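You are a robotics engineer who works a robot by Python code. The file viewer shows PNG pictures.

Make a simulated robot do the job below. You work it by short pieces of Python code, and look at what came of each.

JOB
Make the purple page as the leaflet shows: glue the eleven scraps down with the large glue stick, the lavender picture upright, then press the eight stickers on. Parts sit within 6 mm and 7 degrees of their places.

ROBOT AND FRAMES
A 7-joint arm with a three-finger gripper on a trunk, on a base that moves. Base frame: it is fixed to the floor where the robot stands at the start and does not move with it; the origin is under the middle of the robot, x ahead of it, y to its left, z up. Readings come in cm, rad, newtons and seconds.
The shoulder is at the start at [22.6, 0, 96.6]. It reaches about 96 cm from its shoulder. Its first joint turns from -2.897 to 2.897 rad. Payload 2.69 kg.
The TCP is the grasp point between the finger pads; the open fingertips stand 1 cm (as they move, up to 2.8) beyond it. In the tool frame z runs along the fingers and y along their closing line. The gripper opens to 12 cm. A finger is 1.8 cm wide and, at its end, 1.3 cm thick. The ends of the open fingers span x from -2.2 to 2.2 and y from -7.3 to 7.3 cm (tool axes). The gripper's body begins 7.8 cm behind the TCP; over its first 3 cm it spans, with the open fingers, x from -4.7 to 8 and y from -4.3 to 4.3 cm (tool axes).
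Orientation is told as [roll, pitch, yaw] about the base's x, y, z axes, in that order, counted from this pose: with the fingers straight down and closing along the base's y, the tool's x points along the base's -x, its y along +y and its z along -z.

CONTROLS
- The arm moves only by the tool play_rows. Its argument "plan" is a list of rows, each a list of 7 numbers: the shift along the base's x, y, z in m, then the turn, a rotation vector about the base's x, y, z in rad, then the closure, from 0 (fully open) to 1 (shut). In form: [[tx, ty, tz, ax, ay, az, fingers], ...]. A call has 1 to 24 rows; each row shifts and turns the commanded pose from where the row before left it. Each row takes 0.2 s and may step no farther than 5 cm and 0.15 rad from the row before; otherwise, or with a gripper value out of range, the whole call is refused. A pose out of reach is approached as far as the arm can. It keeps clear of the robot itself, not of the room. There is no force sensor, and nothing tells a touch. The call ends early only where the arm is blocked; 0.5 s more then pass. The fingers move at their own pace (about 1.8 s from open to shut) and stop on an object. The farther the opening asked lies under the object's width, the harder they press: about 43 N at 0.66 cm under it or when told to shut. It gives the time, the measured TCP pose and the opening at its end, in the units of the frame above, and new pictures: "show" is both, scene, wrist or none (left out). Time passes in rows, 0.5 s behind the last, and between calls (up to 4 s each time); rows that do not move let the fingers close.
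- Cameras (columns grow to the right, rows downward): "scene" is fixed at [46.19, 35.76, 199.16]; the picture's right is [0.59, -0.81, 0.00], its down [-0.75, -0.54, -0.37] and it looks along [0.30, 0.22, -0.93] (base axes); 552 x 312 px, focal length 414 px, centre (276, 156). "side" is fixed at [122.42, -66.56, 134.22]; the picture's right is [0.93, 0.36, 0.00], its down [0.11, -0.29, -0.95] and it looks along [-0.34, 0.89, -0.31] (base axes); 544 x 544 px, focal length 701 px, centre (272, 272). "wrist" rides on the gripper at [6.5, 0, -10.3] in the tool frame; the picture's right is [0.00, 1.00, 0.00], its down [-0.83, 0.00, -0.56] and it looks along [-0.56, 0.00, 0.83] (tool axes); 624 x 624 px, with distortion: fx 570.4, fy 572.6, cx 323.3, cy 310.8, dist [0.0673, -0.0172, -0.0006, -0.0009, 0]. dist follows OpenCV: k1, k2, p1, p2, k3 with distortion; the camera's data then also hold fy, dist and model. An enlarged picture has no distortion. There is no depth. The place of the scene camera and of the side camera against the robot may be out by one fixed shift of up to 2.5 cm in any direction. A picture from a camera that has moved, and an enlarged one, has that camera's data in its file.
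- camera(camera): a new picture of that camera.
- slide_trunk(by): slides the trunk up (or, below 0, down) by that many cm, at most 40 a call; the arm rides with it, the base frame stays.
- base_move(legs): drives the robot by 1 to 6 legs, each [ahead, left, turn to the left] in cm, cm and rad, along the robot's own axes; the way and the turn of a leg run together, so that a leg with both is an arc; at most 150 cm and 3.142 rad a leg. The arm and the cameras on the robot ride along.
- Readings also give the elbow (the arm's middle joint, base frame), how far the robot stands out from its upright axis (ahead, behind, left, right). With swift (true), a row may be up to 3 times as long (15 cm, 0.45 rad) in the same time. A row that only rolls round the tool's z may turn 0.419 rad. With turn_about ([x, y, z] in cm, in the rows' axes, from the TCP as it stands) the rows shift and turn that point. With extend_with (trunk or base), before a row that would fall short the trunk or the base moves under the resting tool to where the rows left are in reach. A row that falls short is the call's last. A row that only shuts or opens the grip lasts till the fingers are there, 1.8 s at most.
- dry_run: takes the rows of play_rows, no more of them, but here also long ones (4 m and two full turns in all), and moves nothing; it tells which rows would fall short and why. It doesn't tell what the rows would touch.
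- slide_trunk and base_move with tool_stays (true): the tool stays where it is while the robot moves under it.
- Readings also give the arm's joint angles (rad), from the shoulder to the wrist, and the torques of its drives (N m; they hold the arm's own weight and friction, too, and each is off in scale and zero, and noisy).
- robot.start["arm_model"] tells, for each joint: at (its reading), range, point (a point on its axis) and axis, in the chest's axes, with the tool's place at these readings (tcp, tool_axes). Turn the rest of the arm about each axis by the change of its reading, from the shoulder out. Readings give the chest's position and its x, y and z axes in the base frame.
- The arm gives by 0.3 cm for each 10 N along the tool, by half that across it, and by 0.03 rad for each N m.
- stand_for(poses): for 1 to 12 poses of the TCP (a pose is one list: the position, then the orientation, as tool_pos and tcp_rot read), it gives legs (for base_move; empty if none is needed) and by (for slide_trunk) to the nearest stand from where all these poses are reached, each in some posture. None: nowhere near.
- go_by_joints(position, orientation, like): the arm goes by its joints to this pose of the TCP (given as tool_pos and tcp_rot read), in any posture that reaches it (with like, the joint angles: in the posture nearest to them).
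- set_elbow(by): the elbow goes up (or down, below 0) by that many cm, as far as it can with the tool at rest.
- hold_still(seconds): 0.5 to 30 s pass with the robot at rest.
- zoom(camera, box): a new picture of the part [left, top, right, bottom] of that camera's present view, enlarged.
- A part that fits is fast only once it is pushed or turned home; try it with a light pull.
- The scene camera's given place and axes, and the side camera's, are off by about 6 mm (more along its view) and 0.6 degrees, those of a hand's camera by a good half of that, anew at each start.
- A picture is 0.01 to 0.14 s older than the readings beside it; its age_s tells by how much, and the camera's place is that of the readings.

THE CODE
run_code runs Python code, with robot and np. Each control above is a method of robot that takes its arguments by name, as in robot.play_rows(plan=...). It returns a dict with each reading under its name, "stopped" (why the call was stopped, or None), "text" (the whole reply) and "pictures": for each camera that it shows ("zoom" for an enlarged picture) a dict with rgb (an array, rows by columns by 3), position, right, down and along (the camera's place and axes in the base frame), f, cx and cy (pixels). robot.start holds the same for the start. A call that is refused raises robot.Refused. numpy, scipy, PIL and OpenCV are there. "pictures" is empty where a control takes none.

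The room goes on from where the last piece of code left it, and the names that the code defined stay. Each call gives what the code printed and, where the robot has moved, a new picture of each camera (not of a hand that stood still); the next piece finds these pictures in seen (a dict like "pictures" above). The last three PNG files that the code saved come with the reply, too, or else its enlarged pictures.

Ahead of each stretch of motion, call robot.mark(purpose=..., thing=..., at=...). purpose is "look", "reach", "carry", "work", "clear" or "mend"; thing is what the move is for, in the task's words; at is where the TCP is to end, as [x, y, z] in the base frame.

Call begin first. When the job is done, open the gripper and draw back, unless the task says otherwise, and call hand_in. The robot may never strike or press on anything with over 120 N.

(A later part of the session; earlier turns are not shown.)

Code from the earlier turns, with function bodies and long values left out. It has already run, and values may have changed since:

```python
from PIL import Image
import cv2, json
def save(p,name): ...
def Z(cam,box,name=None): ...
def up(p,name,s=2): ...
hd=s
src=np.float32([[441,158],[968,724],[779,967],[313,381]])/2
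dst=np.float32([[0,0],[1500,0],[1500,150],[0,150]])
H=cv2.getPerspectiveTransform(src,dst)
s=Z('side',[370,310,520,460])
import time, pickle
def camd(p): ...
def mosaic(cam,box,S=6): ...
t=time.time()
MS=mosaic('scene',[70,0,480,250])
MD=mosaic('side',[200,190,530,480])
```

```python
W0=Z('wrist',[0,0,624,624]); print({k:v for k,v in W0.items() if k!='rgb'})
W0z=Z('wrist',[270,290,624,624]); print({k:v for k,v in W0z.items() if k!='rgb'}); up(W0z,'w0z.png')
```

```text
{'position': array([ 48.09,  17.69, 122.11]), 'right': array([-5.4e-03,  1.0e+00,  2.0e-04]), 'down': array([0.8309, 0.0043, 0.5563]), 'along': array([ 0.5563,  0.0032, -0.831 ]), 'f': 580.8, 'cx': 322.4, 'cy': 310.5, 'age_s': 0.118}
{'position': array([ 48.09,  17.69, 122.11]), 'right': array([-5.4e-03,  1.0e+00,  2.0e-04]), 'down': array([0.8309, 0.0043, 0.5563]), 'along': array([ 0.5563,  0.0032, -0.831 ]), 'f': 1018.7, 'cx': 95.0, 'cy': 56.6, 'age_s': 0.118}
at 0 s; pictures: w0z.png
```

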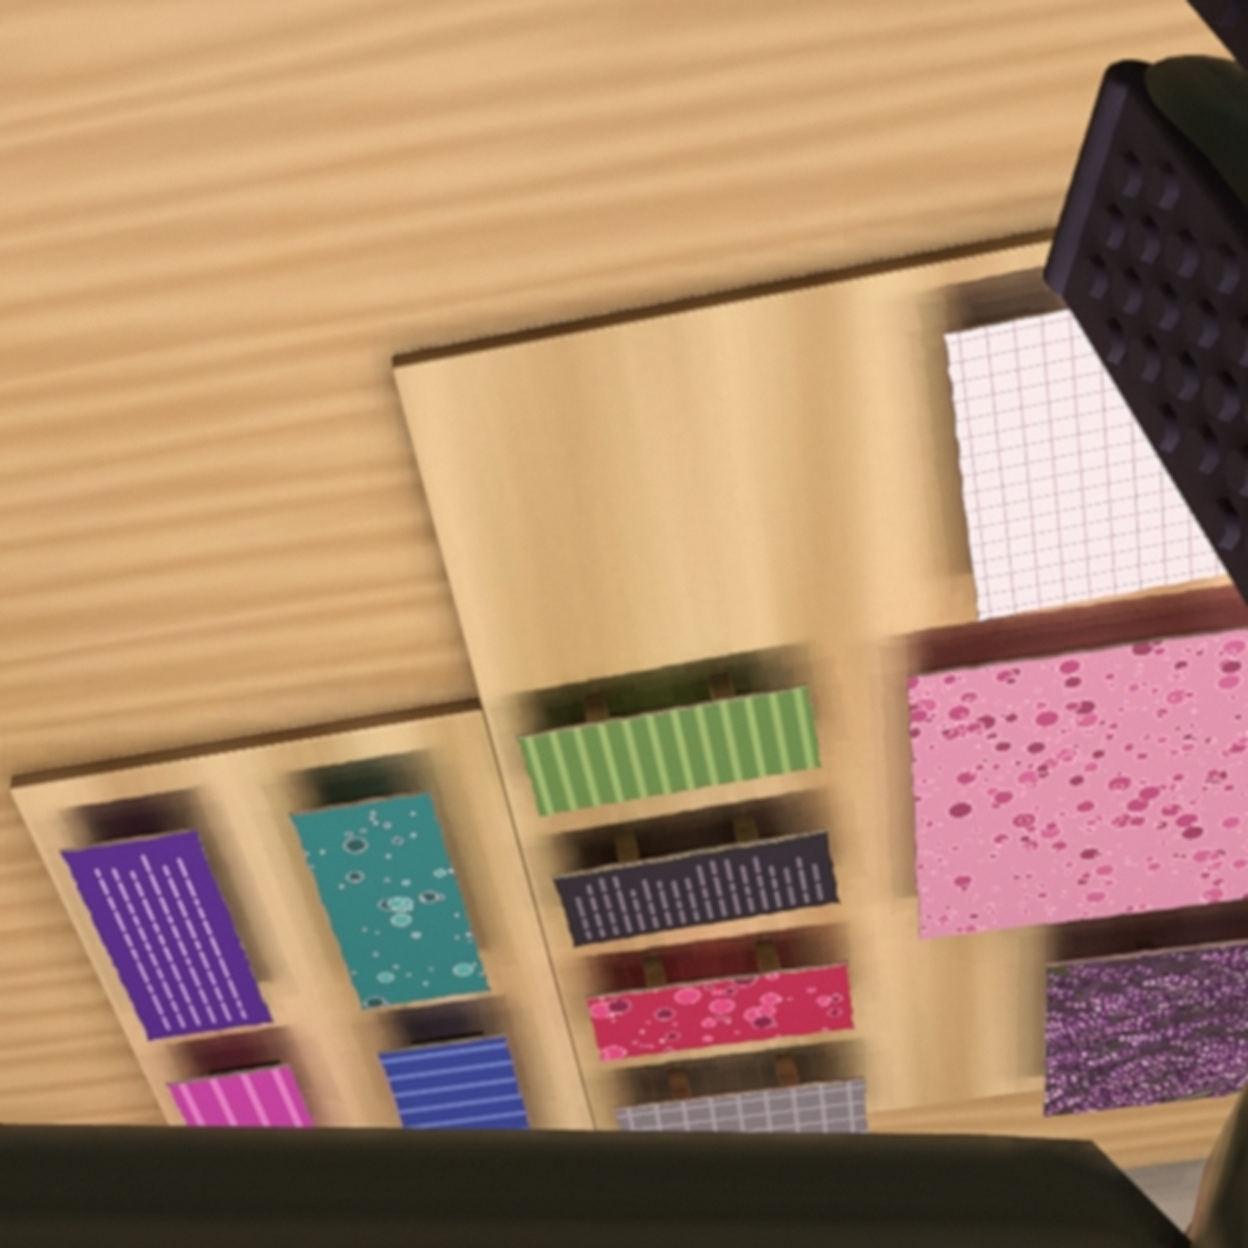

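```python
from scipy.spatial.transform import Rotation as Rot
from scipy.optimize import least_squares
np.set_printoptions(precision=3,suppress=True,linewidth=160)
def proj(c,P):
    P=np.atleast_2d(P); q=(P-c['pos'])@c['R'].T
    x=q[:,0]/q[:,2]; y=q[:,1]/q[:,2]
    if c.get('dist') is not None:
        k1,k2,p1,p2,k3=c['dist']; r2=x*x+y*y; g=1+k1*r2+k2*r2*r2+k3*r2**3
        x,y=x*g+2*p1*x*y+p2*(r2+2*x*x), y*g+p1*(r2+2*y*y)+2*p2*x*y
    return np.stack([c['f']*x+c['cx'],c['fy']*y+c['cy']],1)
def ray(c,uv):
    uv=np.atleast_2d(uv).astype(float); x=(uv[:,0]-c['cx'])/c['f']; y=(uv[:,1]-c['cy'])/c['fy']
    if c.get('dist') is not None:
        u=cv2.undistortPoints(np.stack([x,y],1)[:,None,:],np.eye(3),c['dist'])[:,0]; x,y=u[:,0],u[:,1]
    d=np.stack([x,y,np.ones_like(x)],1)@c['R']; return d/np.linalg.norm(d,axis=1,keepdims=True)
def onz(c,uv,z):
    d=ray(c,uv); return c['pos']+d*((z-c['pos'][2])/d[:,2])[:,None]
def tri(obs):
    A=np.zeros((3,3)); b=np.zeros(3)
    for c,uv in obs:
        d=ray(c,uv)[0]; M=np.eye(3)-np.outer(d,d); A+=M; b+=M@c['pos']
    return np.linalg.solve(A,b)
def adj(c,x):
    d=dict(c); d['pos']=c['pos']+x[:3]; d['R']=c['R']@Rot.from_rotvec(x[3:6]).as_matrix().T; return d
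cS0,cD0,cW0=camd(MS),camd(MD),camd(W0z)
C={'page':[((124,1022),(266,279),None),((386,569),(874,292),None),((771,699),(877,440),None),((538,1175),(194,423),None)],
'mat':[((79,1052),(230,295),None),((377,541),(917,309),None),((825,692),(926,490),None),((560,1232),(139,471),None)],
'white':[((1343,1208),(388,756),None),((1406,1019),(710,762),None),((1696,1110),(708,953),(980,619)),((1641,1305),(350,947),(945,334))],
'pink':[((1425,968),(800,766),None),((1508,769),(1183,782),None),((1818,882),(1206,1008),(920,938)),((1745,1089),(770,987),(909,678))],
'lav':[((1524,731),(1258,786),None),((1577,601),(1535,797),None),((1811,683),(1585,970),(1044,1116)),((1762,817),(1281,957),(1047,964))],
'green':[((1797,1114),(757,1027),(807,687)),((1814,1051),(885,1031),(820,766)),((1975,1102),(894,1166),(540,816)),((1958,1166),(755,1163),(520,737))],
'black':[((1831,999),(993,1036),(828,832)),((1848,938),(1122,1040),(839,902)),((2007,987),(1149,1178),(575,946)),((1991,1049),(1009,1173),(555,879))],
'red':[((1866,885),(1238,1045),(847,965)),((1885,826),(1371,1051),(853,1028)),((2037,879),(1399,1189),(601,1060)),((2020,939),(1258,1184),(587,998))],
'grey':[((1898,778),(1480,1053),(864,1079)),((1917,721),(1615,1060),None),((2068,773),(1659,1200),None),((2050,830),(1515,1193),(616,1108))],
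'teal':[((2024,1157),(820,1217),(431,794)),((2070,979),(1221,1234),(490,990)),((2151,1005),(1234,1314),(364,1009)),((2107,1184),(819,1298),(292,815))],
'purple':[((2164,1205),(817,1356),(197,831)),((2208,1025),(1244,1376),(272,1021)),((2290,1052),(1259,1469),(148,1040)),((2249,1233),(815,1448),(62,852))],
'blue':[((2082,935),(1325,1238),(504,1037)),((2127,770),(1735,1257),None),((2206,795),(1767,1340),None),((2162,960),(1340,1319),(380,1053))],
'magenta':[((2220,982),(1354,1383),(289,1065)),((2258,813),(1790,1400),None),((2338,837),(1831,1495),None),((2302,1006),(1377,1477),(168,1083))]}
names=list(C)
P0=np.array([tri([(cS0,o[0]),(cD0,o[1])]) for n in names for o in C[n]])
grp=np.array([0 if n=='page' else 1 if n=='mat' else 2 for n in names for o in C[n]])
OB=[o for n in names for o in C[n]]
uS=np.array([o[0] for o in OB],float); uD=np.array([o[1] for o in OB],float); iW=[i for i,o in enumerate(OB) if o[2]]; uW=np.array([OB[i][2] for i in iW])/2
def unpack(x):
    sh=x[:3]; a=x[3:9].copy(); b=x[9:15].copy(); a[:3]+=sh; b[:3]+=sh
    P=np.column_stack([x[24:].reshape(-1,2),x[21:24][grp]])
    return adj(cS0,a),adj(cD0,b),adj(cW0,x[15:21]),P
def res(x):
    s,d,w,P=unpack(x)
    return np.concatenate([(proj(s,P)-uS).ravel()/1.0,(proj(d,P)-uD).ravel()/1.0,(proj(w,P[iW])-uW).ravel()/1.0,x[:3]/1.2,x[3:6]/0.5,x[6:9]/0.008,x[9:12]/0.5,x[12:15]/0.008,x[15:18]/0.25,x[18:21]/0.004])
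x0=np.concatenate([np.zeros(21),[P0[grp==g,2].mean() for g in range(3)],P0[:,:2].ravel()])
r=least_squares(res,x0); print(r.x[:24],np.sqrt(np.mean(r.fun**2)))
cS,cD,cW,P=unpack(r.x)
for i,n in enumerate(names):
    Q=P[4*i:4*i+4]; u=(Q[1]-Q[0]+Q[2]-Q[3])/2; v=(Q[0]-Q[3]+Q[1]-Q[2])/2
    print(n,Q.mean(0),'depth %.2f lat %.2f'%(np.linalg.norm(u),np.linalg.norm(v)),'ang %.1f %.1f'%(np.degrees(np.arctan2(u[1],u[0])),np.degrees(np.arctan2(v[1],v[0]))-90))
print('glue top',tri([(cS,(1059,612)),(cD,(1014,279))]),'base',tri([(cS,(1074,730)),(cD,(1002,597))]))
zt=P[grp==1,2][0]-0.2
print('desk front',onz(cS,[(0,1056),(1176,1499)],zt),'back',onz(cS,[(1025,320),(2455,765)],zt))
s=Z('side',[5,130,110,235]); up(s,'fing0.png'); F0=s
```

```text
[-1.113 -0.453  0.258 -0.049 -0.226  0.4    0.005 -0.01  -0.005 -0.145  0.148 -0.355  0.002  0.006 -0.004  0.048  0.02  -0.011 -0.003  0.002  0.002 83.489
 82.065 84.159] 0.4732838678073015
page [64.48  97.918 83.489] depth 27.76 lat 22.78 ang 15.4 15.3
mat [64.456 98.031 82.065] depth 31.74 lat 26.81 ang 15.2 15.2
white [82.461 44.686 84.159] depth 10.29 lat 14.83 ang 17.0 16.9
pink [95.784 47.196 84.159] depth 12.05 lat 16.79 ang 13.2 13.1
lav [107.599  51.893  84.159] depth 8.47 lat 13.01 ang 13.4 12.9
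green [95.019 31.559 84.159] depth 3.52 lat 8.05 ang 16.1 16.2
black [101.254  33.232  84.159] depth 3.51 lat 8.10 ang 15.9 16.4
red [107.503  34.873  84.159] depth 3.54 lat 8.05 ang 14.4 13.7
grey [113.728  36.55   84.159] depth 3.55 lat 8.09 ang 13.4 13.4
teal [102.117  24.207  84.159] depth 9.89 lat 4.08 ang 15.3 15.2
purple [103.902  17.488  84.159] depth 9.87 lat 4.10 ang 14.9 15.0
blue [114.116  27.4    84.159] depth 9.89 lat 4.07 ang 14.4 14.5
magenta [115.904  20.682  84.159] depth 9.87 lat 4.09 ang 15.8 15.9
glue top [89.226 77.098 94.438] base [89.183 77.026 82.304]
desk front [[ 43.173 110.002  81.865]
 [ 59.795  48.922  81.865]] back [[108.636  95.242  81.865]
 [130.167  16.574  81.865]]
at 0 s; pictures: fing0.png
```

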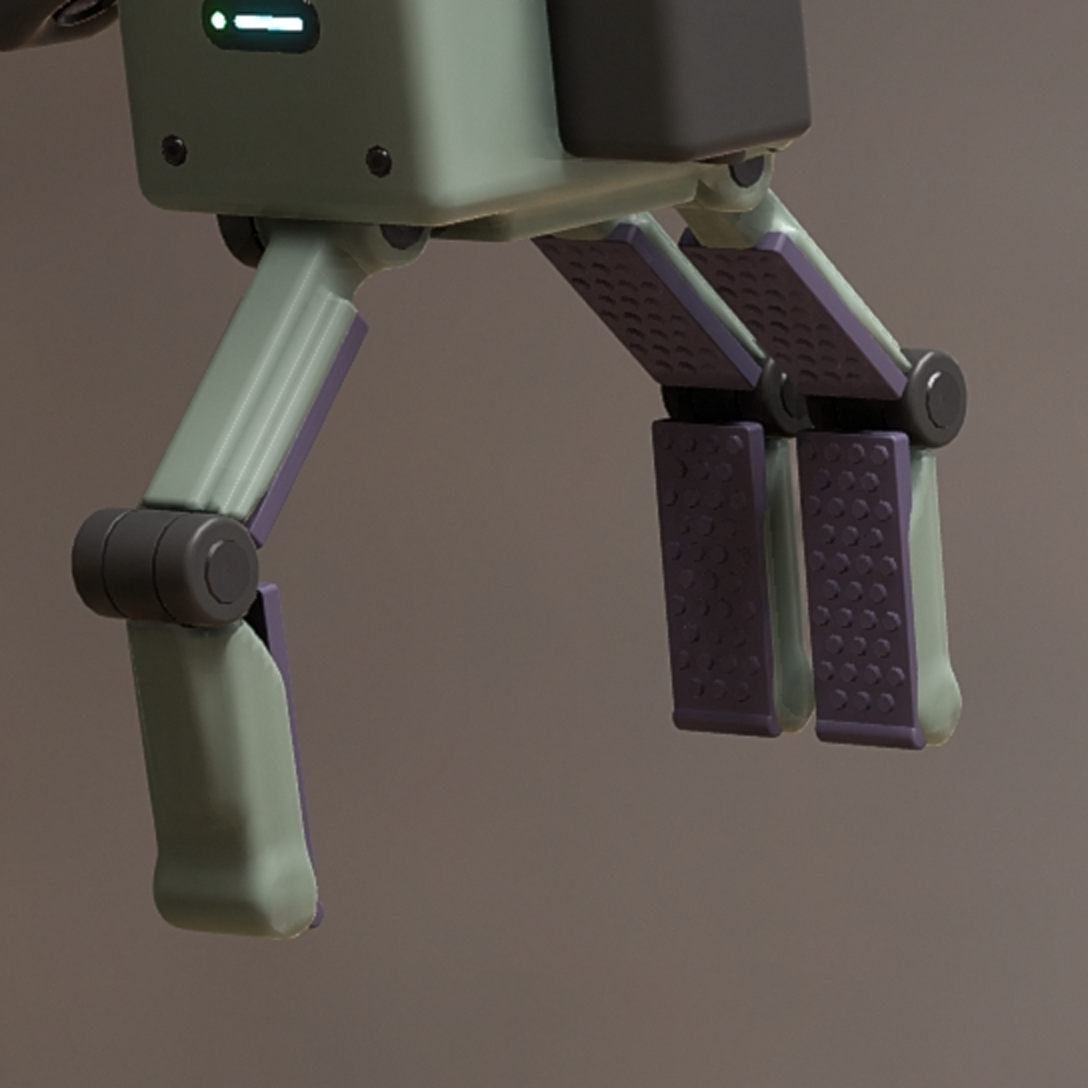

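```python
DA=np.radians(15.3); eu=np.array([np.cos(DA),np.sin(DA),0]); ev=np.array([-np.sin(DA),np.cos(DA),0]); ez=np.array([0,0,1.])
def D2B(u,v,z): return u*eu+v*ev+z*ez
def B2D(P): P=np.asarray(P); return np.stack([P@eu,P@ev,P@ez],-1)
def ortho(img,c,u0,u1,v0,v1,z,ppc=40):
    # top = far (u1), left = v1 ; pixel centre (i+.5)
    us=u1-(np.arange(int(round((u1-u0)*ppc)))+.5)/ppc; vs=v1-(np.arange(int(round((v1-v0)*ppc)))+.5)/ppc
    U,V=np.meshgrid(us,vs,indexing='ij'); P=U.reshape(-1,1)*eu+V.reshape(-1,1)*ev+z*ez
    uv=proj(c,P).reshape(len(us),len(vs),2).astype(np.float32)-0.5
    return cv2.remap(img,uv[...,0],uv[...,1],cv2.INTER_CUBIC)
for i,n in enumerate(names): print(n,B2D(P[4*i:4*i+4].mean(0)))
print(B2D(P[:4]))
o=ortho(MS['rgb'],cS,73,103,65,90,83.489,40)
# leaflet top view
a=Z('scene',[200,62,240,110]); print(a['f'],a['cx'],a['cy']); LT=a
up(a,'lt.png',3)
Image.fromarray(o).save('pageo.png')
fl=Z('scene',[0,110,330,312]); up(fl,'floor.png')
```

```text
page [88.033 77.432 83.489]
mat [88.04  77.548 82.065]
white [91.33  21.343 84.159]
pink [104.843  20.249  84.159]
lav [117.479  21.662  84.159]
green [99.979  5.368 84.159]
black [106.434   5.336  84.159]
red [112.895   5.27   84.159]
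grey [119.342   5.245  84.159]
teal [104.885  -3.596  84.159]
purple [104.834 -10.549  84.159]
blue [117.301  -3.683  84.159]
magenta [117.254 -10.635  84.159]
[[ 74.14   88.848  83.489]
 [101.926  88.796  83.489]
 [101.903  66.102  83.489]
 [ 74.162  65.985  83.489]]
2693.1 640.0 611.0
at 0 s; pictures: lt.png, pageo.png, floor.png
```

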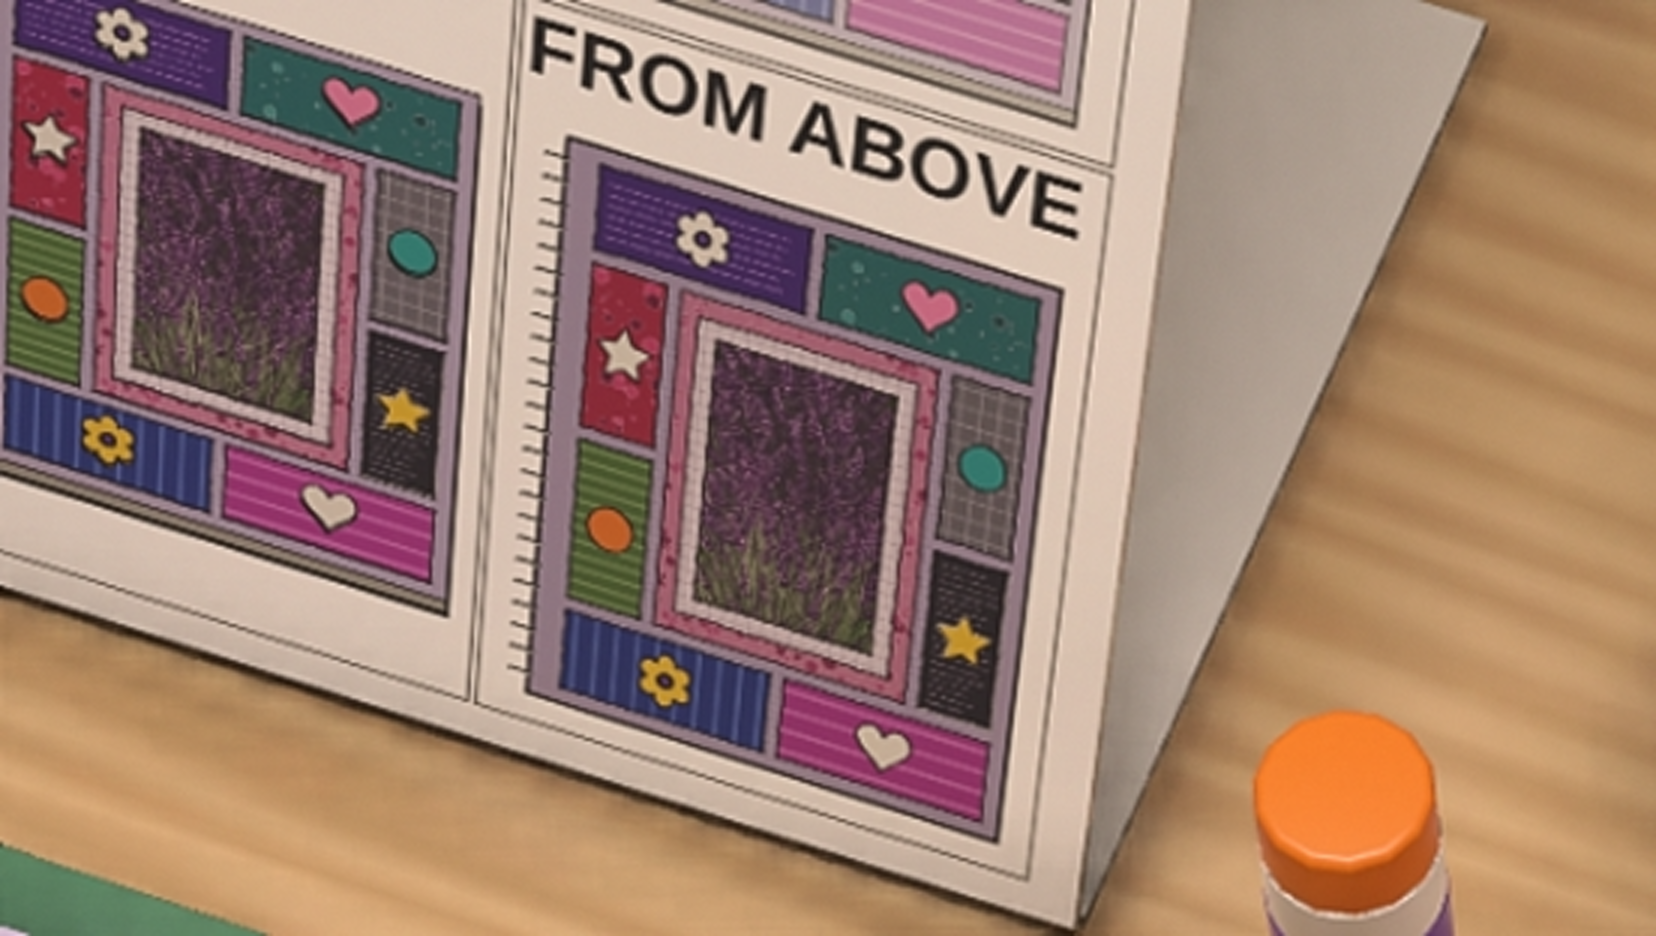

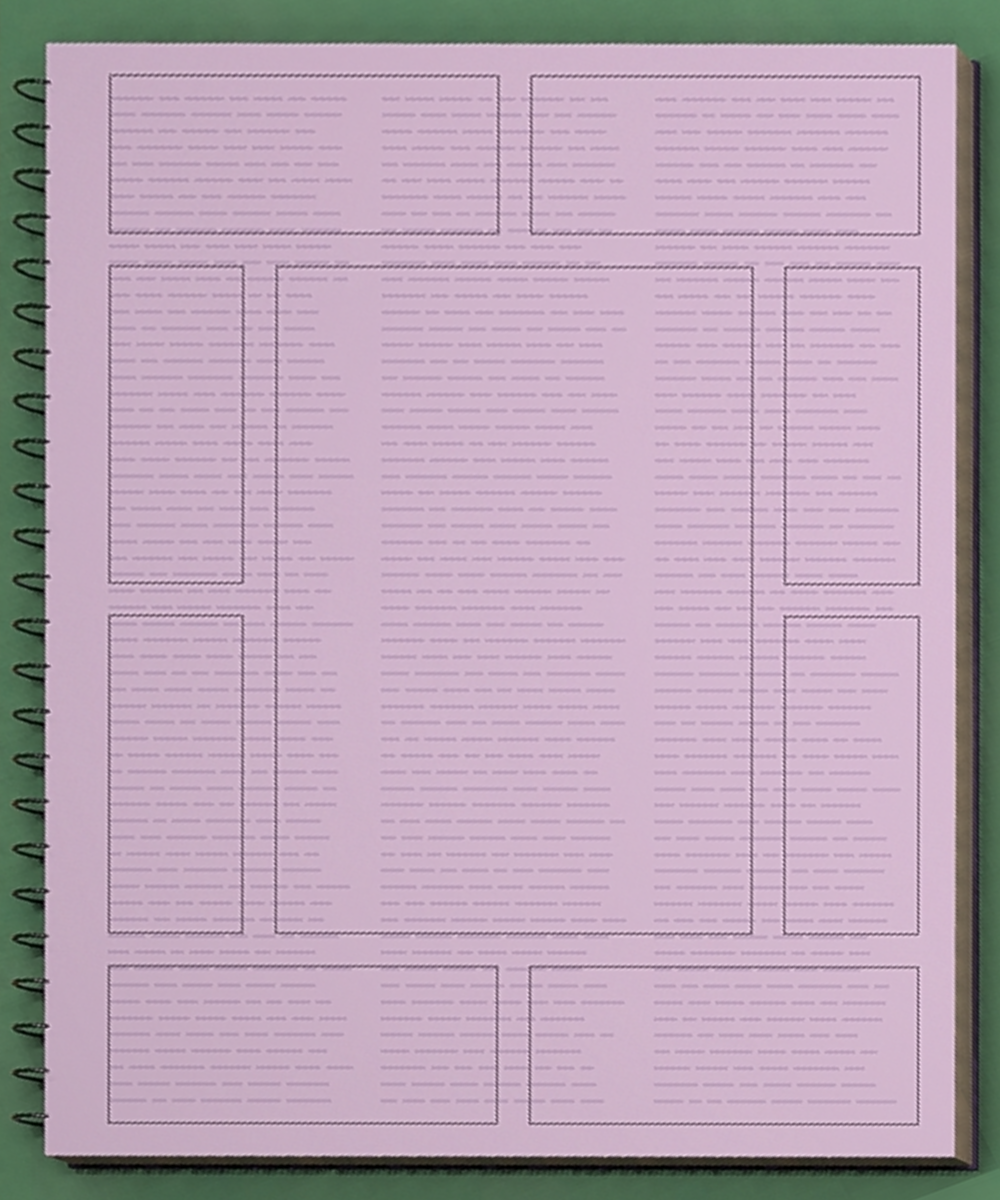

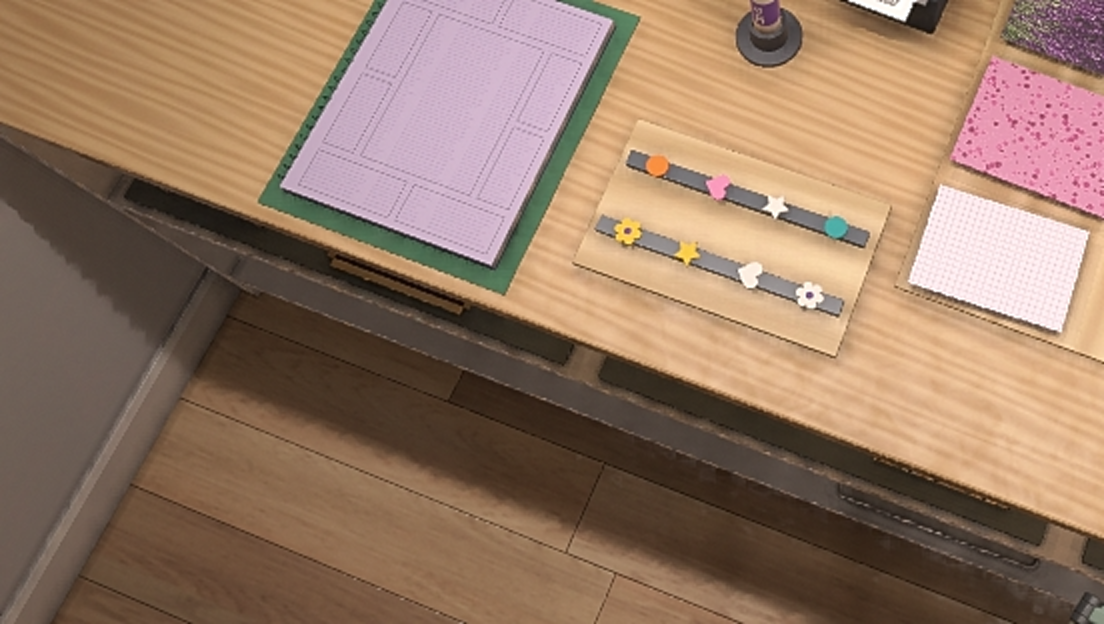

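```python
src=np.float32([[569,138],[1062,291],[996,841],[527,689]])/3
dst=np.float32([[46,43],[956,45],[954,1157],[45,1155]])
H=cv2.getPerspectiveTransform(src-0.5,dst-0.5)
lt=cv2.warpPerspective(LT['rgb'],H,(1000,1200),flags=cv2.INTER_CUBIC)
o=ortho(MS['rgb'],cS,73,103,65,90,83.489,40)
g=cv2.cvtColor(o,cv2.COLOR_RGB2GRAY); m=(cv2.GaussianBlur(g,(0,0),4).astype(int)-g)>30
lt2=lt.copy(); lt2[m]=(0,255,0)
Image.fromarray(lt2).save('ltr.png')
ST={'orange':((857,981),(531,507)),'pheart':((976,1023),(521,561)),'wstar':((1087,1059),(509,614)),'tealdot':((1204,1100),(497,677)),'yflower':((799,1109),(345,500)),'ystar':((915,1149),(326,553)),'wheart':((1038,1194),(307,611)),'wflower':((1152,1233),(288,669))}
for k,(a,b) in ST.items(): print(k,B2D(tri([(cS,a),(cD,b)])))
print('board corner',B2D(tri([(cS,(1203,1352)),(cD,(146,747))])),'rack corner',B2D(tri([(cS,(1898,1424)),(cD,(262,1219))])),B2D(tri([(cS,(2258,1270)),(cD,(767,1549))])))
print('rack bottoms',B2D(onz(cD,[(262,1236),(767,1567),(145,765)],81.87)))
print('leaflet', B2D(tri([(cS,(978,657)),(cD,(1058,540))])),B2D(tri([(cS,(1043,117)),(cD,((405+975/2/10.88-200)*6,(135+728/2/10.88-190)*6))])))
print('label',B2D(tri([(cS,(1199,650)),(cD,(1107,467))])),B2D(tri([(cS,(1338,700)),(cD,(1110,536))])),B2D(tri([(cS,(1418,520)),(cD,(1459,547))])))
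print('printer',B2D(tri([(cS,(1473,497)),(cD,(1549,577))])),B2D(tri([(cS,(1268,424)),(cD,(1510,468))])))
o=ortho(MS['rgb'],cS,73,95,28,60,83.6,40); Image.fromarray(o).save('sto.png')
```

```text
orange [88.715 55.35  83.846]
pheart [88.755 48.908 83.868]
wstar [88.818 43.004 83.944]
tealdot [88.862 36.845 83.875]
yflower [81.558 55.296 83.945]
ystar [81.597 49.152 83.922]
wheart [81.621 42.693 83.94 ]
wflower [81.699 36.821 83.948]
board corner [77.429 32.614 82.612] rack corner [85.599  0.581 82.364] [ 98.912 -13.905  82.36 ]
rack bottoms [[ 85.556   0.557  81.87 ]
 [ 98.878 -13.893  81.87 ]
 [ 77.361  32.872  81.87 ]]
leaflet [108.651  57.2    82.381] [123.425  57.472 108.19 ]
label [109.523  44.797  89.315] [109.22   37.263  89.33 ] [120.522  36.86   89.379]
printer [123.046  34.663  89.14 ] [123.515  46.176  89.181]
at 0 s; pictures: ltr.png, sto.png
```

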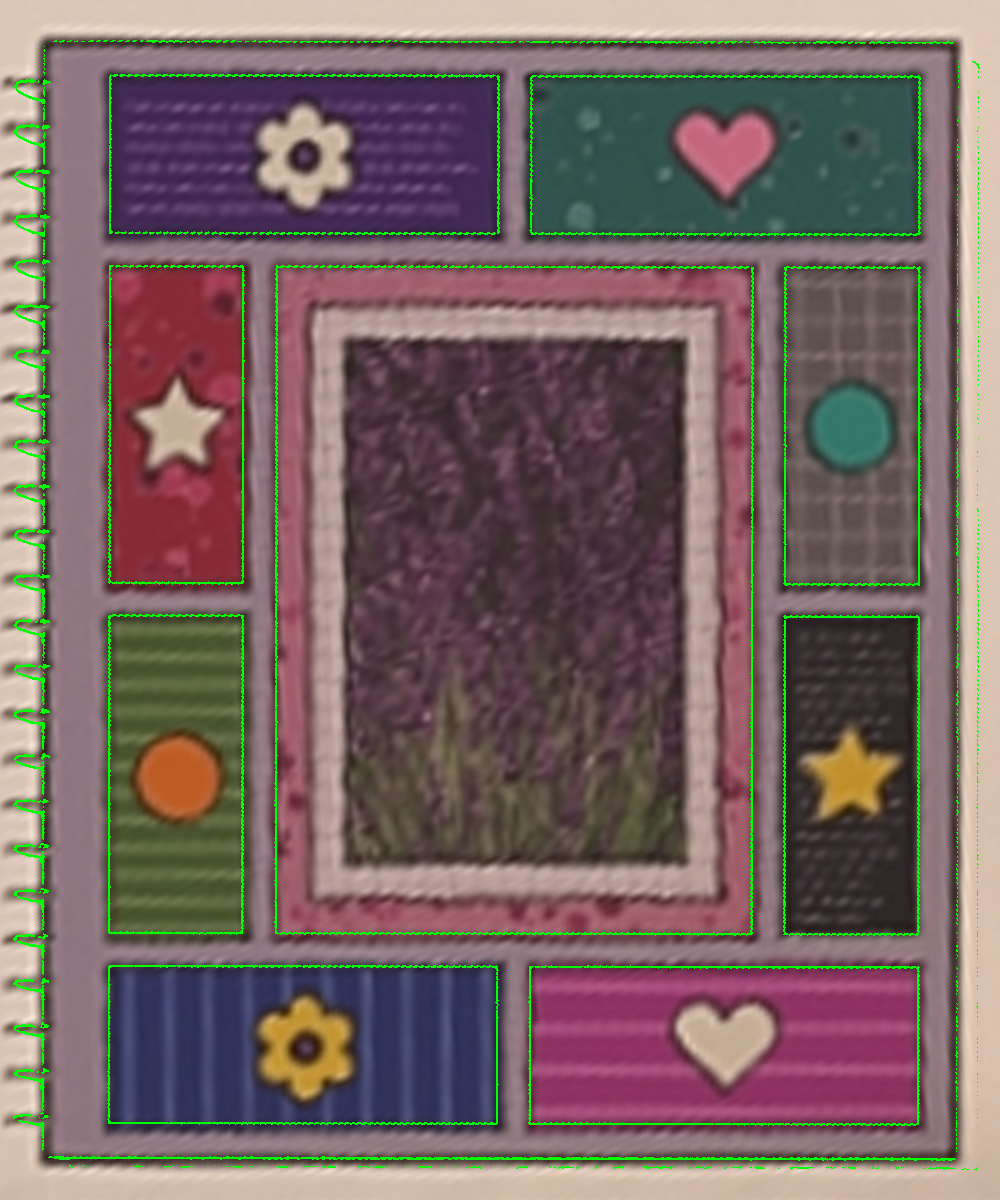

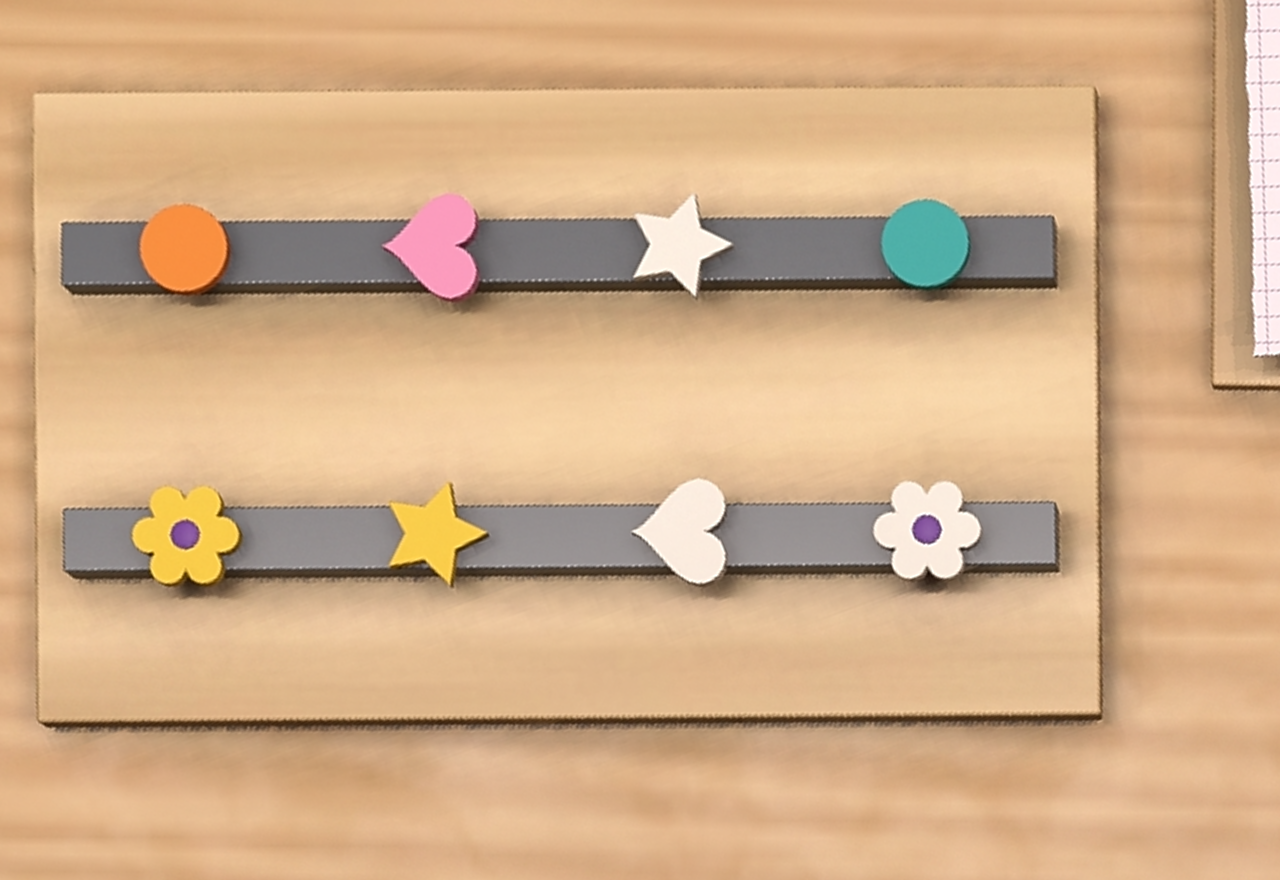

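```python
AM=robot.start['arm_model']; q0=np.array(AM['at']); qr=np.array(AM['range']); jp=np.array(AM['point']); ja=np.array(AM['axis']); ja/=np.linalg.norm(ja,axis=1,keepdims=True)
R0=np.diag([-1.,1,-1])
def Rtool(rpy): return Rot.from_euler('xyz',rpy).as_matrix()@R0
def fk(q):
    R=np.eye(3); t=np.zeros(3); pts=[];axs=[]
    for i in range(7):
        pts.append(R@jp[i]+t); axs.append(R@ja[i])
        Ri=Rot.from_rotvec(ja[i]*(q[i]-q0[i])).as_matrix(); ti=jp[i]-Ri@jp[i]
        t=R@ti+t; R=R@Ri
    return R@np.array(AM['tcp'])+t, R@np.array(AM['tool_axes']).T, np.array(pts),np.array(axs)
def ik(p,Rm,qi,w=0.3):
    def f(q):
        a,b,_,_=fk(q); return np.concatenate([(a-p)*5,Rot.from_matrix(b@Rm.T).as_rotvec()*200,w*(q-qi)])
    r=least_squares(f,np.clip(qi,qr[:,0]+.02,qr[:,1]-.02),bounds=(qr[:,0]+.01,qr[:,1]-.01)); return r.x,np.linalg.norm(r.fun[:6])/5
def test(ur,vr,cz,poses,hd=0):
    q=q0.copy(); Rb=Rot.from_euler('z',hd).as_matrix(); ch=np.array([ur,vr,0])+Rb@[12.55,0,cz]
    for n,u,v,z,y in poses:
        q,e=ik(Rb.T@(np.array([u,v,z])-ch),Rb.T@Rtool([0,0,np.radians(y)]),q)
        el=Rb@fk(q)[2][3]+ch
        print('%-10s err %.2f'%(n,e),q.round(2),'elbow',el.round(0))
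poses=[('glue',106.3,50.8,91,0),('pg tl',99,84,95,0),('pg bl',77,84,95,0),('pg br',77,70,95,0),('glue',106.3,50.8,100,0),('mag',117.3,-10.6,86.5,0),('mag h',117.3,-10.6,95,0),('mid',100,35,100,45),('mag pl',76.9,71.8,86,90),('mid',100,35,100,45),('purple',104.8,-10.5,86.5,0),('mid',100,35,100,45),('pur pl',99.1,82.4,86,90),('mid',100,35,100,0),('grey',119.3,5.2,86.5,-90),('mid',100,35,100,-45),('red pl',92.4,85.6,86,0),('stk',81.6,36.8,86,-90),('stk',88.7,55.3,86,-90)]
for ur,vr in[(36,27),(36,30)]:
    print(ur,vr); test(ur,vr,102,poses)
L=[list(D2B(u,v,z))+[0,0,DA+np.radians(y)] for n,u,v,z,y in [poses[i] for i in (0,1,2,5,8,12,14,16,17)]]
print(robot.stand_for(poses=L))
```

```text
36 27
glue       err 0.00 [ 0.37  1.79 -1.46  1.62 -1.35  1.67 -1.87] elbow [ 93.  18. 110.]
pg tl      err 0.00 [-0.73  1.81 -1.58  0.43 -1.46  1.78 -1.97] elbow [ 82.  53. 111.]
pg bl      err 0.00 [-0.6   1.85 -1.5   1.27 -1.32  1.72 -1.25] elbow [ 85.  49. 112.]
pg br      err 0.00 [-0.21  1.85 -1.35  1.82 -1.24  1.7  -1.06] elbow [ 92.  37. 113.]
glue       err 0.00 [ 0.32  1.82 -1.27  1.5  -1.33  1.88 -1.89] elbow [ 93.  19. 112.]
mag        err 7.02 [ 1.11  1.66 -1.5   1.16 -1.57  1.63 -2.99] elbow [ 78.  -4. 106.]
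mag h      err 7.88 [ 1.09  1.73 -1.36  1.12 -1.57  1.78 -2.99] elbow [ 78.  -3. 108.]
mid        err 0.00 [ 0.82  1.85 -1.19  1.91 -1.17  1.82 -2.73] elbow [ 84.   4. 113.]
mag pl     err 0.00 [-0.25  1.71 -1.48  1.85 -1.41  1.61 -2.61] elbow [ 92.  39. 107.]
mid        err 0.00 [ 0.76  1.72 -1.09  1.91 -1.26  1.96 -2.68] elbow [ 86.   5. 109.]
purple     err 3.29 [ 1.39  1.61 -1.41  1.49 -1.57  1.73 -2.99] elbow [ 68.  -8. 104.]
mid        err 0.00 [ 0.83  1.88 -1.2   1.91 -1.15  1.8  -2.75] elbow [ 84.   4. 114.]
pur pl     err 7.66 [-0.36  1.66 -1.51  1.25 -1.57  1.62 -2.99] elbow [ 91.  43. 106.]
mid        err 0.00 [ 0.81  1.81 -1.16  1.91 -1.19  1.86 -1.93] elbow [ 85.   4. 112.]
grey       err 0.00 [ 0.9   1.66 -1.49  1.1  -1.53  1.69 -1.36] elbow [ 84.   1. 106.]
mid        err 0.00 [ 0.83  1.86 -1.19  1.91 -1.16  1.82 -1.17] elbow [ 84.   4. 113.]
red pl     err 0.00 [-0.6   1.68 -1.54  0.88 -1.5   1.66 -1.65] elbow [ 86.  50. 106.]
stk        err 1.21 [ 0.85  1.53 -1.26  2.56 -1.31  1.78  0.16] elbow [ 85.   2. 102.]
stk        err 0.00 [ 0.29  1.6  -1.38  2.1  -1.45  1.72  0.25] elbow [ 94.  20. 104.]
36 30
glue       err 0.00 [ 0.45  1.78 -1.44  1.67 -1.34  1.67 -1.89] elbow [ 92.  18. 110.]
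pg tl      err 0.00 [-0.54  1.82 -1.55  0.76 -1.41  1.77 -1.83] elbow [ 87.  51. 111.]
pg bl      err 0.00 [-0.5   1.87 -1.48  1.41 -1.29  1.7  -1.2 ] elbow [ 87.  50. 113.]
pg br      err 0.00 [-0.12  1.86 -1.33  1.92 -1.21  1.69 -1.04] elbow [ 92.  38. 113.]
glue       err 0.00 [ 0.39  1.82 -1.26  1.55 -1.32  1.88 -1.91] elbow [ 92.  20. 112.]
mag        err 8.89 [ 1.14  1.67 -1.52  1.16 -1.57  1.61 -2.99] elbow [ 77.  -1. 106.]
mag h      err 9.79 [ 1.12  1.73 -1.38  1.13 -1.57  1.75 -2.99] elbow [ 77.  -0. 108.]
mid        err 0.00 [ 0.9   1.85 -1.18  1.92 -1.16  1.82 -2.8 ] elbow [ 82.   5. 113.]
mag pl     err 0.00 [-0.17  1.73 -1.48  1.95 -1.39  1.6  -2.58] elbow [ 93.  39. 108.]
mid        err 0.00 [ 0.84  1.71 -1.09  1.92 -1.25  1.96 -2.74] elbow [ 85.   6. 109.]
purple     err 5.36 [ 1.41  1.63 -1.43  1.48 -1.57  1.7  -2.99] elbow [ 68.  -5. 105.]
mid        err 0.00 [ 0.91  1.88 -1.2   1.92 -1.14  1.79 -2.81] elbow [ 82.   5. 114.]
pur pl     err 6.77 [-0.3   1.65 -1.49  1.32 -1.57  1.64 -2.99] elbow [ 92.  44. 105.]
mid        err 0.00 [ 0.87  1.78 -1.13  1.92 -1.21  1.9  -1.98] elbow [ 84.   5. 111.]
grey       err 0.00 [ 0.9   1.65 -1.46  1.03 -1.56  1.71 -1.44] elbow [ 83.   4. 105.]
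mid        err 0.00 [ 0.89  1.83 -1.16  1.92 -1.18  1.85 -1.22] elbow [ 83.   5. 112.]
red pl     err 0.00 [-0.49  1.67 -1.52  1.07 -1.51  1.67 -1.58] elbow [ 89.  50. 106.]
stk        err 2.06 [ 0.93  1.45 -1.22  2.56 -1.32  1.87  0.07] elbow [83.  3. 99.]
stk        err 0.00 [ 0.36  1.53 -1.33  2.16 -1.47  1.79  0.23] elbow [ 93.  20. 101.]
{'stopped': None, 'text': 'legs: None\nby: None', 'legs': None, 'by': None, 'pictures': {}}
at 0 s; pictures: scene, wrist, side
```

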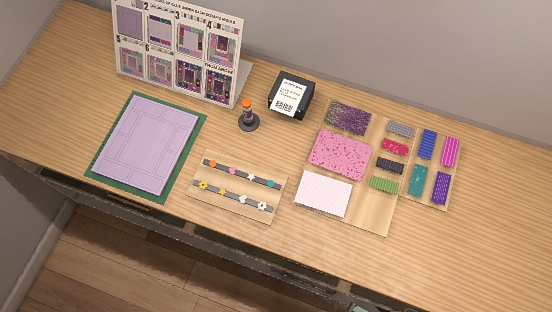

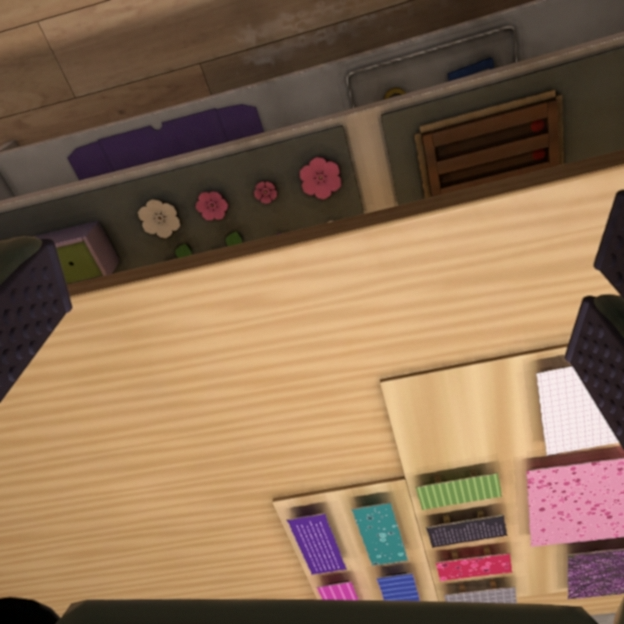

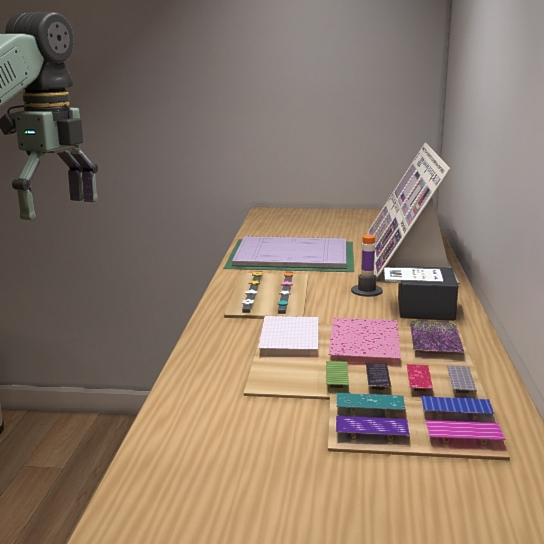

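```python
for e in [0.035,0.2,0.4,0.6,0.8,1.0,1.5,2,2.3,2.56]:
    q=q0.copy(); q[3]=e; print(e,np.linalg.norm(fk(q)[2][5]-jp[1]).round(2),end='; ')
print()
poses=[('glue',106.3,50.8,91,-90),('pg tl',99,85,94,-90),('pg l',94.5,85.6,94,-90),('pg bl',77,84.5,94,-90),('pg br',77,70,94,-90),('glue',106.3,50.8,100,-90),('mid',100,35,100,-135),('mag',117.3,-10.6,86.5,-180),('mag h',117.3,-10.6,94,-180),('mid',100,35,100,-135),('mag pl',76.9,71.8,86,-90),('mid',100,35,100,-135),('purple',104.8,-10.5,86.5,-180),('mid',100,35,100,-135),('pur pl',99.1,82.4,86,-90),('mid',100,35,100,-90),('grey',119.3,5.2,86.5,-90),('mid',100,35,100,-45),('red pl',92.4,85.6,86,0),('stk',81.6,36.8,86,-90),('stk',88.7,55.3,86,-90)]
for ur,vr in[(36,27),(35,26)]:
    print(ur,vr); test(ur,vr,103,poses)
L=[list(D2B(u,v,z))+[0,0,DA+np.radians(y)] for n,u,v,z,y in [poses[i] for i in (0,1,2,7,10,14)]]
print(robot.stand_for(poses=L))
L=[list(D2B(u,v,z))+[0,0,DA+np.radians(y)] for n,u,v,z,y in [poses[i] for i in (7,14)]]
print(robot.stand_for(poses=L))
```

```text
0.035 72.11; 0.2 72.34; 0.4 71.96; 0.6 70.87; 0.8 69.06; 1.0 66.57; 1.5 57.49; 2 44.84; 2.3 35.85; 2.56 27.41; 
36 27
glue       err 0.00 [ 0.38  1.9  -1.59  1.63 -1.24  1.54 -0.33] elbow [ 92.  18. 115.]
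pg tl      err 0.00 [-0.8   1.8  -1.72  0.33 -1.36  1.74 -0.45] elbow [ 81.  55. 111.]
pg l       err 0.00 [-0.68  1.83 -1.68  0.68 -1.32  1.7  -0.22] elbow [ 84.  52. 112.]
pg bl      err 0.00 [-0.6   1.9  -1.62  1.27 -1.24  1.62  0.31] elbow [ 85.  49. 115.]
pg br      err 0.00 [-0.18  1.94 -1.46  1.85 -1.19  1.57  0.48] elbow [ 91.  37. 116.]
glue       err 0.00 [ 0.35  1.9  -1.38  1.51 -1.25  1.77 -0.34] elbow [ 92.  19. 115.]
mid        err 0.00 [ 0.87  1.96 -1.27  1.92 -1.1   1.7   0.36] elbow [ 82.   4. 117.]
mag        err 0.00 [ 0.92  1.7  -1.64  0.69 -1.43  1.63 -0.22] elbow [ 83.   1. 107.]
mag h      err 0.00 [ 0.85  1.8  -1.62  0.54 -1.41  1.74 -0.3 ] elbow [ 84.   3. 111.]
mid        err 0.00 [ 0.88  1.99 -1.3   1.92 -1.08  1.66  0.34] elbow [ 82.   4. 119.]
mag pl     err 0.00 [-0.24  1.82 -1.59  1.85 -1.34  1.48  0.51] elbow [ 92.  39. 112.]
mid        err 0.00 [ 0.82  1.83 -1.2   1.92 -1.19  1.82  0.41] elbow [ 84.   4. 113.]
purple     err 0.00 [ 1.38  1.65 -1.48  1.38 -1.51  1.67  0.01] elbow [ 69.  -7. 106.]
mid        err 0.00 [ 0.86  1.93 -1.26  1.92 -1.12  1.72  0.37] elbow [ 83.   4. 117.]
pur pl     err 0.00 [-0.53  1.69 -1.61  0.81 -1.46  1.63 -0.23] elbow [ 88.  48. 107.]
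mid        err 0.00 [ 0.74  1.66 -1.08  1.92 -1.3   1.99 -0.31] elbow [ 87.   5. 108.]
grey       err 0.00 [ 0.89  1.58 -1.37  1.11 -1.65  1.75 -1.36] elbow [ 84.   1. 104.]
mid        err 0.00 [ 0.79  1.75 -1.14  1.92 -1.24  1.9  -1.13] elbow [ 86.   4. 111.]
red pl     err 0.00 [-0.6   1.64 -1.49  0.89 -1.57  1.68 -1.65] elbow [ 86.  50. 106.]
stk        err 1.44 [ 0.83  1.44 -1.26  2.56 -1.37  1.85  0.17] elbow [85.  3. 99.]
stk        err 0.00 [ 0.28  1.52 -1.36  2.1  -1.51  1.78  0.25] elbow [ 94.  20. 102.]
35 26
glue       err 0.00 [ 0.34  1.88 -1.59  1.57 -1.26  1.55 -0.34] elbow [ 91.  18. 114.]
pg tl      err 1.05 [-0.86  1.79 -1.79  0.2  -1.31  1.73 -0.52] elbow [ 78.  55. 110.]
pg l       err 0.00 [-0.78  1.83 -1.76  0.48 -1.28  1.71 -0.32] elbow [ 80.  53. 111.]
pg bl      err 0.00 [-0.63  1.93 -1.69  1.2  -1.19  1.6   0.25] elbow [ 83.  49. 115.]
pg br      err 0.00 [-0.2   2.   -1.53  1.8  -1.15  1.52  0.43] elbow [ 89.  36. 118.]
glue       err 0.00 [ 0.31  1.96 -1.46  1.46 -1.2   1.72 -0.38] elbow [ 90.  19. 117.]
mid        err 0.00 [ 0.85  2.04 -1.35  1.89 -1.05  1.62  0.31] elbow [ 81.   4. 120.]
mag        err 0.00 [ 0.88  1.73 -1.72  0.66 -1.36  1.61 -0.23] elbow [ 83.   1. 108.]
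mag h      err 0.00 [ 0.8   1.81 -1.7   0.49 -1.34  1.73 -0.31] elbow [ 85.   3. 111.]
mid        err 0.00 [ 0.85  2.04 -1.34  1.89 -1.06  1.62  0.32] elbow [ 81.   4. 120.]
mag pl     err 0.00 [-0.26  1.85 -1.62  1.81 -1.31  1.46  0.47] elbow [ 90.  38. 113.]
mid        err 0.00 [ 0.8   1.88 -1.24  1.89 -1.17  1.77  0.39] elbow [ 84.   4. 115.]
purple     err 0.00 [ 1.35  1.69 -1.53  1.37 -1.46  1.63  0.03] elbow [ 69.  -8. 107.]
mid        err 0.00 [ 0.83  1.96 -1.3   1.89 -1.11  1.69  0.35] elbow [ 82.   4. 118.]
pur pl     err 0.00 [-0.6   1.69 -1.64  0.67 -1.44  1.63 -0.3 ] elbow [ 85.  49. 107.]
mid        err 0.00 [ 0.72  1.69 -1.11  1.89 -1.3   1.97 -0.32] elbow [ 86.   5. 109.]
grey       err 0.00 [ 0.85  1.59 -1.4   1.07 -1.64  1.74 -1.36] elbow [ 84.   1. 104.]
mid        err 0.00 [ 0.76  1.77 -1.16  1.89 -1.24  1.88 -1.14] elbow [ 85.   4. 111.]
red pl     err 0.00 [-0.65  1.64 -1.5   0.77 -1.57  1.67 -1.71] elbow [ 84.  51. 106.]
stk        err 0.33 [ 0.85  1.59 -1.32  2.56 -1.35  1.69  0.15] elbow [ 84.   1. 105.]
stk        err 0.00 [ 0.28  1.64 -1.43  2.05 -1.45  1.66  0.22] elbow [ 93.  20. 106.]
{'stopped': None, 'text': 'legs: None\nby: None', 'legs': None, 'by': None, 'pictures': {}}
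{'stopped': None, 'text': 'legs: None\nby: None', 'legs': None, 'by': None, 'pictures': {}}
at 0 s; pictures: scene, wrist, side
```

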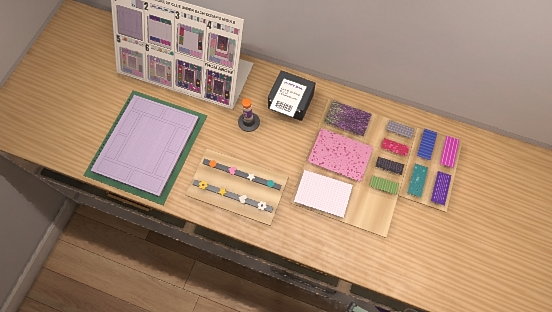

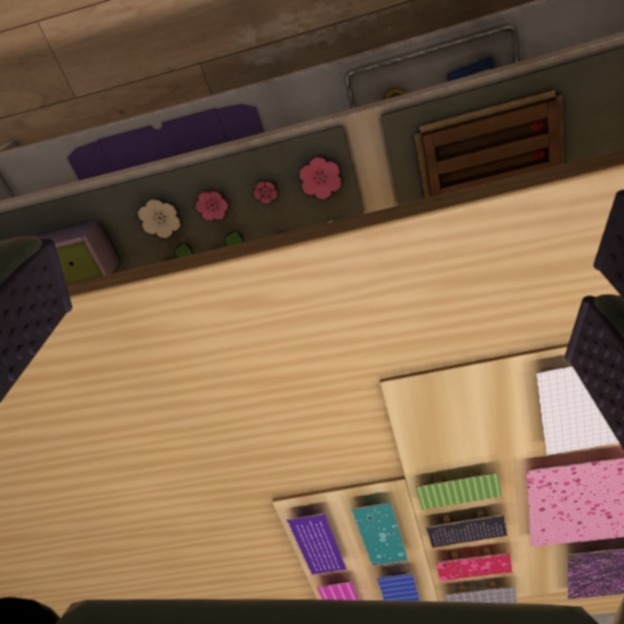

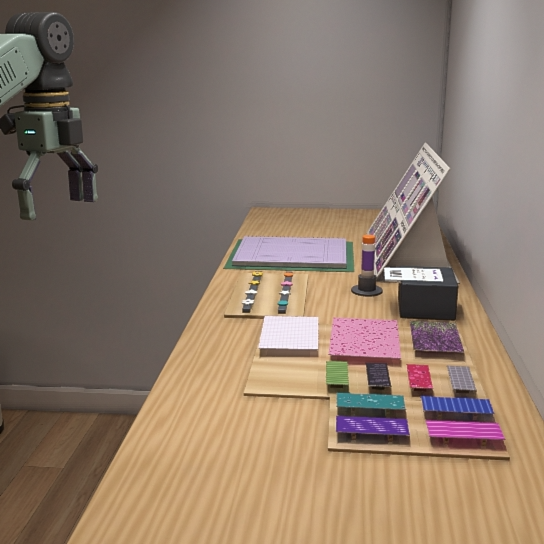

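```python
cf=camd(fl); 
x=r.x; sh=x[:3]; aS=x[3:9].copy(); aS[:3]+=sh; aD=x[9:15].copy(); aD[:3]+=sh
cf=adj(cf,aS)
for z in (0,5,10): print(z,B2D(onz(cf,np.array([(400,368),(700,497),(960,612)])/2,z)))
print(B2D(onz(cf,np.array([(230,300),(60,620)])/2,0)))
f2=Z('scene',[100,200,420,312]); im=np.clip(f2['rgb'].astype(float)*1.8,0,255).astype(np.uint8); f2['rgb']=im; up(f2,'floor2.png')
cw=camd(W0)
for z in (20,30,40,50,60): print('wrist shelf',z,B2D(onz(camd(robot.start['pictures']['wrist']),[(10,143),(610,0)],z))[:,0],B2D(onz(camd(robot.start['pictures']['wrist']),[(10,210),(610,42)],z))[:,0])
```

```text
0 [[ 69.276 103.738   0.   ]
 [ 67.478  51.798   0.   ]
 [ 65.606   9.656   0.   ]]
5 [[ 68.861 101.692   5.   ]
 [ 67.108  51.051   5.   ]
 [ 65.282   9.964   5.   ]]
10 [[68.446 99.645 10.   ]
 [66.738 50.305 10.   ]
 [64.959 10.272 10.   ]]
[[ 69.619 134.543   0.   ]
 [ 18.916 132.767   0.   ]]
wrist shelf 20 [68.497 72.951] [79.702 79.031]
wrist shelf 30 [66.789 70.806] [76.897 76.291]
wrist shelf 40 [65.081 68.662] [74.091 73.551]
wrist shelf 50 [63.372 66.517] [71.285 70.811]
wrist shelf 60 [61.664 64.373] [68.48  68.071]
at 0 s; pictures: floor2.png
```

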